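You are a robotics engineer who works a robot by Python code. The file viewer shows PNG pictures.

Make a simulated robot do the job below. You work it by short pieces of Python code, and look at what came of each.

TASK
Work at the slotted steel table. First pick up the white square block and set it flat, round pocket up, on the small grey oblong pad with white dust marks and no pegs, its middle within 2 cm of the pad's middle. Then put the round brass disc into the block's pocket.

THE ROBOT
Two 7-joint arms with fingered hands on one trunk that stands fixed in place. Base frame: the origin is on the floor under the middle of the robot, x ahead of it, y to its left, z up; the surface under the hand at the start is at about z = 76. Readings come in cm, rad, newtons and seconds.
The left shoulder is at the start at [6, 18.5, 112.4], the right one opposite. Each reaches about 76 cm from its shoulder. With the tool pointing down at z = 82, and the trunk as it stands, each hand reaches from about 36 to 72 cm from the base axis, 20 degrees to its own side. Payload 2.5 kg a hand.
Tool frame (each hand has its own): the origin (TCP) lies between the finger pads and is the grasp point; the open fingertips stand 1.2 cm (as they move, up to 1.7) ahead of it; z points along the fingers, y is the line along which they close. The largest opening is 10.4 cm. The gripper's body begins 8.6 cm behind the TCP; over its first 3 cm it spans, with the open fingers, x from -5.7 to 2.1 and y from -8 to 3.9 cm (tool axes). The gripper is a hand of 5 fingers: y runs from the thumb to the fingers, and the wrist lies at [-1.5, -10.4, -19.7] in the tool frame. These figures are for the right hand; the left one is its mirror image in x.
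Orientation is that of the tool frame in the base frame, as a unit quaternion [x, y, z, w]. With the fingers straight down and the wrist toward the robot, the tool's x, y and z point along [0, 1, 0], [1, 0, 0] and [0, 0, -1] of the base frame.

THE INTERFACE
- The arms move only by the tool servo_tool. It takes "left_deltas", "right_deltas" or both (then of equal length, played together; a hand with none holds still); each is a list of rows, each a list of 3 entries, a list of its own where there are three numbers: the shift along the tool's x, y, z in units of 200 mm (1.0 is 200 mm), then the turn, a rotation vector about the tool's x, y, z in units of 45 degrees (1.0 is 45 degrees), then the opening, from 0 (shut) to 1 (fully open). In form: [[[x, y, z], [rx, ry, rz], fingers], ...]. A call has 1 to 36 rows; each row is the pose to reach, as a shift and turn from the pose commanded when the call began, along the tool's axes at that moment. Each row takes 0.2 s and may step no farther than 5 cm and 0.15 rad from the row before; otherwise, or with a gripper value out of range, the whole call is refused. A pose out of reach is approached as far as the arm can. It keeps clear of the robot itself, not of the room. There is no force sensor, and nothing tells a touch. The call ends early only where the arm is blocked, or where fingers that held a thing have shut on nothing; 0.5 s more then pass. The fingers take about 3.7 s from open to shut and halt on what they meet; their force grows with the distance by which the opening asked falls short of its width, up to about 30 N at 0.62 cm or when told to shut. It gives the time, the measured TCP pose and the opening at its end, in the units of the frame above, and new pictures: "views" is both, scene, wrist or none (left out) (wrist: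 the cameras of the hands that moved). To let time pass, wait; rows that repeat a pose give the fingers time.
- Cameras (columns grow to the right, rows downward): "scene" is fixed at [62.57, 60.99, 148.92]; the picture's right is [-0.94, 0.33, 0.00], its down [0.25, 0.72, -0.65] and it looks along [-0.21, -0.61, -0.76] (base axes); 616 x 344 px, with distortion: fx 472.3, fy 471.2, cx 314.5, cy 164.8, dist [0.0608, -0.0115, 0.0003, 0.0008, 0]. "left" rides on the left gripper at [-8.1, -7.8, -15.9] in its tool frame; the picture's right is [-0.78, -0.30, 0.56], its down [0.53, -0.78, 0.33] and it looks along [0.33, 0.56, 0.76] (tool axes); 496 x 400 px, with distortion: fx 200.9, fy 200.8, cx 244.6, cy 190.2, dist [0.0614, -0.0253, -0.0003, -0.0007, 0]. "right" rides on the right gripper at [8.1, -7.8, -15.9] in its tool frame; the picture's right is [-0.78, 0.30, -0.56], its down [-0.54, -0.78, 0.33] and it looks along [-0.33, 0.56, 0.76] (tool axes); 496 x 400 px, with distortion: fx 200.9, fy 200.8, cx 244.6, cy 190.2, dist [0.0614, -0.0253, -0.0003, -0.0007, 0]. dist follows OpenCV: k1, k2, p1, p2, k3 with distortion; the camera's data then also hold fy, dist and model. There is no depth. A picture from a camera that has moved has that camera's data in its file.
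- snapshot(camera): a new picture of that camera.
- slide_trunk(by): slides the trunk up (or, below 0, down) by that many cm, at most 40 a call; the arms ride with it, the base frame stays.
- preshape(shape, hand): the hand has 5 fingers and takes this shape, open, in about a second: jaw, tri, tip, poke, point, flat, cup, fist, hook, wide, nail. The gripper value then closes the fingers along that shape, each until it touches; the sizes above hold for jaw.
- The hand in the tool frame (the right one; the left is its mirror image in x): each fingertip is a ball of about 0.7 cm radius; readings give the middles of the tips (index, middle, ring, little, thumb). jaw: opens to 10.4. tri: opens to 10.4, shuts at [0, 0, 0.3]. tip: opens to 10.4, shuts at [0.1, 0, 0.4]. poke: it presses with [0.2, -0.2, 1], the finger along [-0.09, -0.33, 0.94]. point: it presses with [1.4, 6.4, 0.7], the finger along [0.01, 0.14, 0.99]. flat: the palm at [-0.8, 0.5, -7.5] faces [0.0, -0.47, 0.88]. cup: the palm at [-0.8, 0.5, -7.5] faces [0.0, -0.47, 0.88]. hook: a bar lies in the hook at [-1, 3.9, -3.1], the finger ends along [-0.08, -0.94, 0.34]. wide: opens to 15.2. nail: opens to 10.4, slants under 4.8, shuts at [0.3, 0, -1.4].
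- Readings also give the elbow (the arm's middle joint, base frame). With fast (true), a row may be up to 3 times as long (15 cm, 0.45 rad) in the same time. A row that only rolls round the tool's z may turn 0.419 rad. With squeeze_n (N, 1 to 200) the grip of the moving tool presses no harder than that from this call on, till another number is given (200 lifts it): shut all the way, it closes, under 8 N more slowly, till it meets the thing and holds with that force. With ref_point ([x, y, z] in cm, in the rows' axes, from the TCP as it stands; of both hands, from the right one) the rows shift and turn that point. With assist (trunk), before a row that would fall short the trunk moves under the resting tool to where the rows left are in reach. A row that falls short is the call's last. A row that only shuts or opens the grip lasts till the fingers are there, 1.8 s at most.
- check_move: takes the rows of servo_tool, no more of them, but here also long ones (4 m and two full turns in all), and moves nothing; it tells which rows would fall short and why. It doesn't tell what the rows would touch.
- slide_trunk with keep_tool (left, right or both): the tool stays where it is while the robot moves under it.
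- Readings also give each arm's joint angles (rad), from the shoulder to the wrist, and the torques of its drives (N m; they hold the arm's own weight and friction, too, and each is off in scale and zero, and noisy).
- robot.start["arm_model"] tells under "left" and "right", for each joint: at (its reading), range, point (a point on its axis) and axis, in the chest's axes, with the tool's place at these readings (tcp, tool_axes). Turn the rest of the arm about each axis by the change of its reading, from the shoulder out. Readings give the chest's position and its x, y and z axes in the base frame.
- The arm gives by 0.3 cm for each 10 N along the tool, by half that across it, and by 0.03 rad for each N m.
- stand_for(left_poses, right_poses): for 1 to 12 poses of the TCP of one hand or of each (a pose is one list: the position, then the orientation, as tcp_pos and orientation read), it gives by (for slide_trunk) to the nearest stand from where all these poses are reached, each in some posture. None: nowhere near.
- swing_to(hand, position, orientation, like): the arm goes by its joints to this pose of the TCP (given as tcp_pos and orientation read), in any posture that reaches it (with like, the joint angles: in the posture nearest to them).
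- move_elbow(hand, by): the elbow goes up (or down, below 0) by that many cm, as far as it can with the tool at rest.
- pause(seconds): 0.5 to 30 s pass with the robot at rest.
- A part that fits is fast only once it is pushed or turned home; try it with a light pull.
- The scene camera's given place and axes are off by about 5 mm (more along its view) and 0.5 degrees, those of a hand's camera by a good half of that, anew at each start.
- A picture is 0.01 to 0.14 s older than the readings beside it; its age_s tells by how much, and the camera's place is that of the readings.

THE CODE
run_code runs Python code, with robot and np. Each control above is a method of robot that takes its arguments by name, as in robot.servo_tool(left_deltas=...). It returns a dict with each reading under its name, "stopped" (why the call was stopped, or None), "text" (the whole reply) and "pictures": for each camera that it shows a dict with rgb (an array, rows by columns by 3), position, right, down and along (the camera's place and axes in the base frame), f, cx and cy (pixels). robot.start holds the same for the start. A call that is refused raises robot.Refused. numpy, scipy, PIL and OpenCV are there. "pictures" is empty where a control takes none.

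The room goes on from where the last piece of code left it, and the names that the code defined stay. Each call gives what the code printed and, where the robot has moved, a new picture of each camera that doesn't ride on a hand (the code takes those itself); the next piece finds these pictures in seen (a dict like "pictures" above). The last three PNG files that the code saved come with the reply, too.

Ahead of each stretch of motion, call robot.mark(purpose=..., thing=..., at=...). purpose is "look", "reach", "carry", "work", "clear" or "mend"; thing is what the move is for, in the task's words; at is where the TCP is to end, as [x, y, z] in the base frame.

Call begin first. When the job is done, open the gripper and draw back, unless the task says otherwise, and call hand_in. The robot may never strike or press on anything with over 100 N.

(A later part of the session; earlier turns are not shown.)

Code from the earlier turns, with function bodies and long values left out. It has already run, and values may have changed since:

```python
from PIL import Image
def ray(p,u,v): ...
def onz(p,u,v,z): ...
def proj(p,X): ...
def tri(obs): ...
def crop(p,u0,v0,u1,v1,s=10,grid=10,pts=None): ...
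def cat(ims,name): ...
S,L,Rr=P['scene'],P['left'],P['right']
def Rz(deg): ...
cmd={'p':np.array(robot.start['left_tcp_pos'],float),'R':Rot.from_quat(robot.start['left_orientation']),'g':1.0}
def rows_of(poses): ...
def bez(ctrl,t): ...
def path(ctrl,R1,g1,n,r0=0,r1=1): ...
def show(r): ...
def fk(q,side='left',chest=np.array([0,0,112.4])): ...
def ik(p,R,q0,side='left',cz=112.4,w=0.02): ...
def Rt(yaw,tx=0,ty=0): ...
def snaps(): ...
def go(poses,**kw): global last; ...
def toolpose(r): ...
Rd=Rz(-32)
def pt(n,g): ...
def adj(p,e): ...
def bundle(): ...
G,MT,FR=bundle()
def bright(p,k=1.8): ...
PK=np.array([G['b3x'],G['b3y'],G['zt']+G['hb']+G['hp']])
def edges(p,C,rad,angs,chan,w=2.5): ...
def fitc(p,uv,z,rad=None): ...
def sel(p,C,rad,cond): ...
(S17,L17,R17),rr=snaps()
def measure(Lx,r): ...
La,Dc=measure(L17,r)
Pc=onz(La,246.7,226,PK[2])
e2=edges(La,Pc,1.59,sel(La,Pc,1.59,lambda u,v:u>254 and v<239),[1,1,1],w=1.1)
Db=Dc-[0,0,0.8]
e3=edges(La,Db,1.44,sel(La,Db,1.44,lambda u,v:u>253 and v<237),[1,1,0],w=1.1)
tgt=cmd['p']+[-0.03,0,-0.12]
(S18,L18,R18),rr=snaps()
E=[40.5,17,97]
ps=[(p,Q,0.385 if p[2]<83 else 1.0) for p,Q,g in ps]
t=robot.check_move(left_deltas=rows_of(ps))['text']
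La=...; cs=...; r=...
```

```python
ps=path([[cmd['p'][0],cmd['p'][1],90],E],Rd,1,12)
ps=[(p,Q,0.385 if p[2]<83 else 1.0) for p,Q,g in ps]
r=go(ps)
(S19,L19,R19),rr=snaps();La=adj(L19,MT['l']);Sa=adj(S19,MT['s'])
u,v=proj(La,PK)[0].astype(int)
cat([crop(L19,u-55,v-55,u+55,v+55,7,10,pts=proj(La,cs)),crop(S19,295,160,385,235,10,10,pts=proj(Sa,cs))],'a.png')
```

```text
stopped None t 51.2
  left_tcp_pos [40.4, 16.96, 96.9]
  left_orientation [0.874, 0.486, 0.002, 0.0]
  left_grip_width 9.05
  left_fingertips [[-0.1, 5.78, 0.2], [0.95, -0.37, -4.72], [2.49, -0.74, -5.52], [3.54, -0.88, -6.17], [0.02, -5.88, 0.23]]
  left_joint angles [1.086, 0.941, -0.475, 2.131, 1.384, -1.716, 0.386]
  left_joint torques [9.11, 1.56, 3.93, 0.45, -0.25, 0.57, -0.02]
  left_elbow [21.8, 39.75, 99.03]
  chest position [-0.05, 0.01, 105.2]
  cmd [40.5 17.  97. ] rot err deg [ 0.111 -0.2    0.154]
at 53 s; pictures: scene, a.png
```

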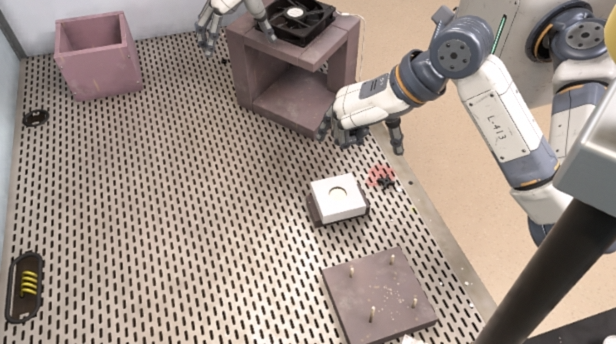

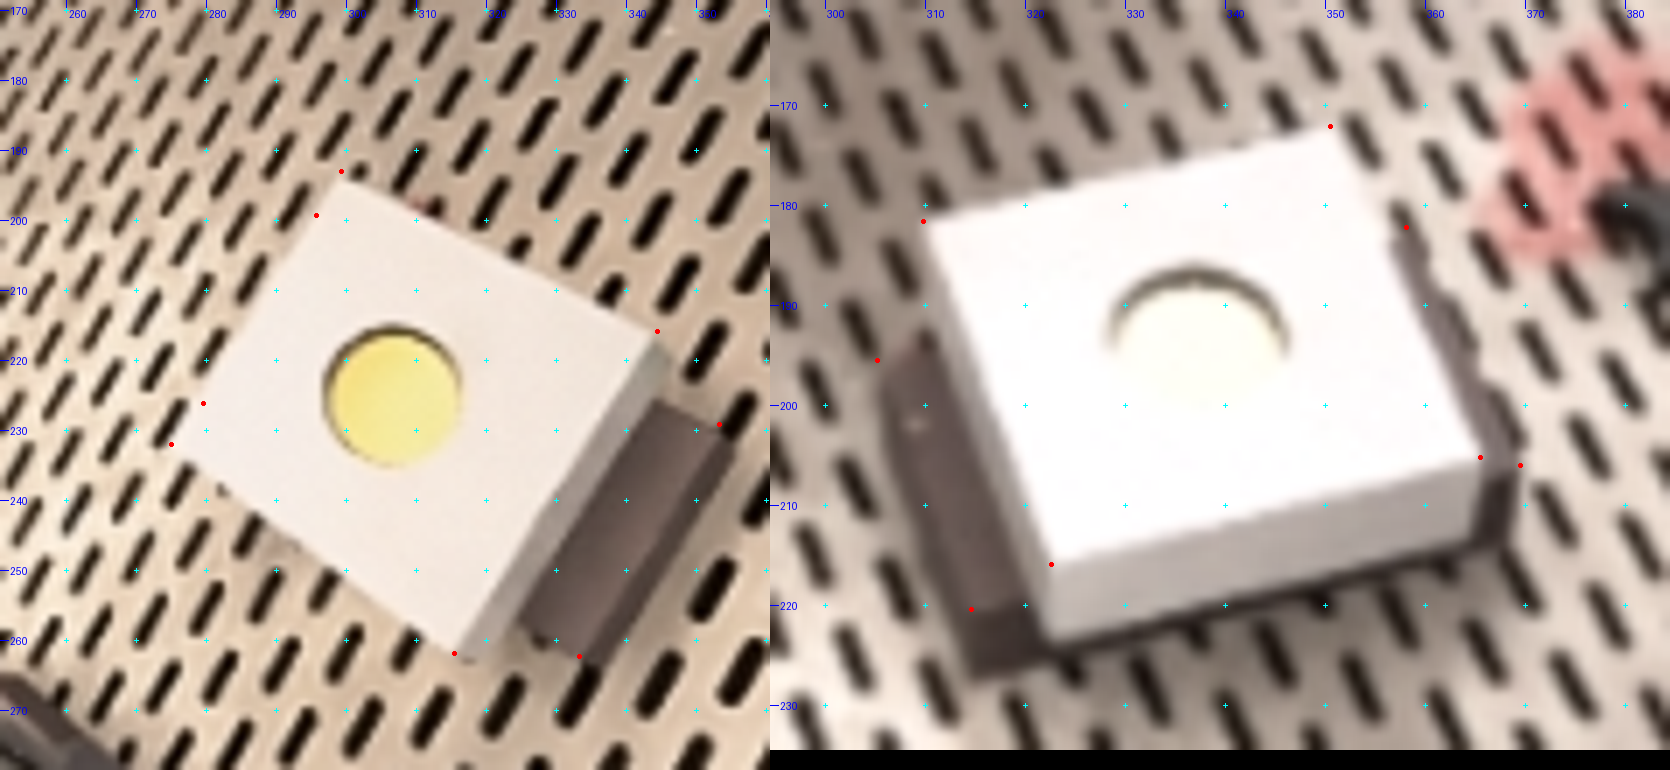

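Request:
hand_in()

```text
Handed in.
```

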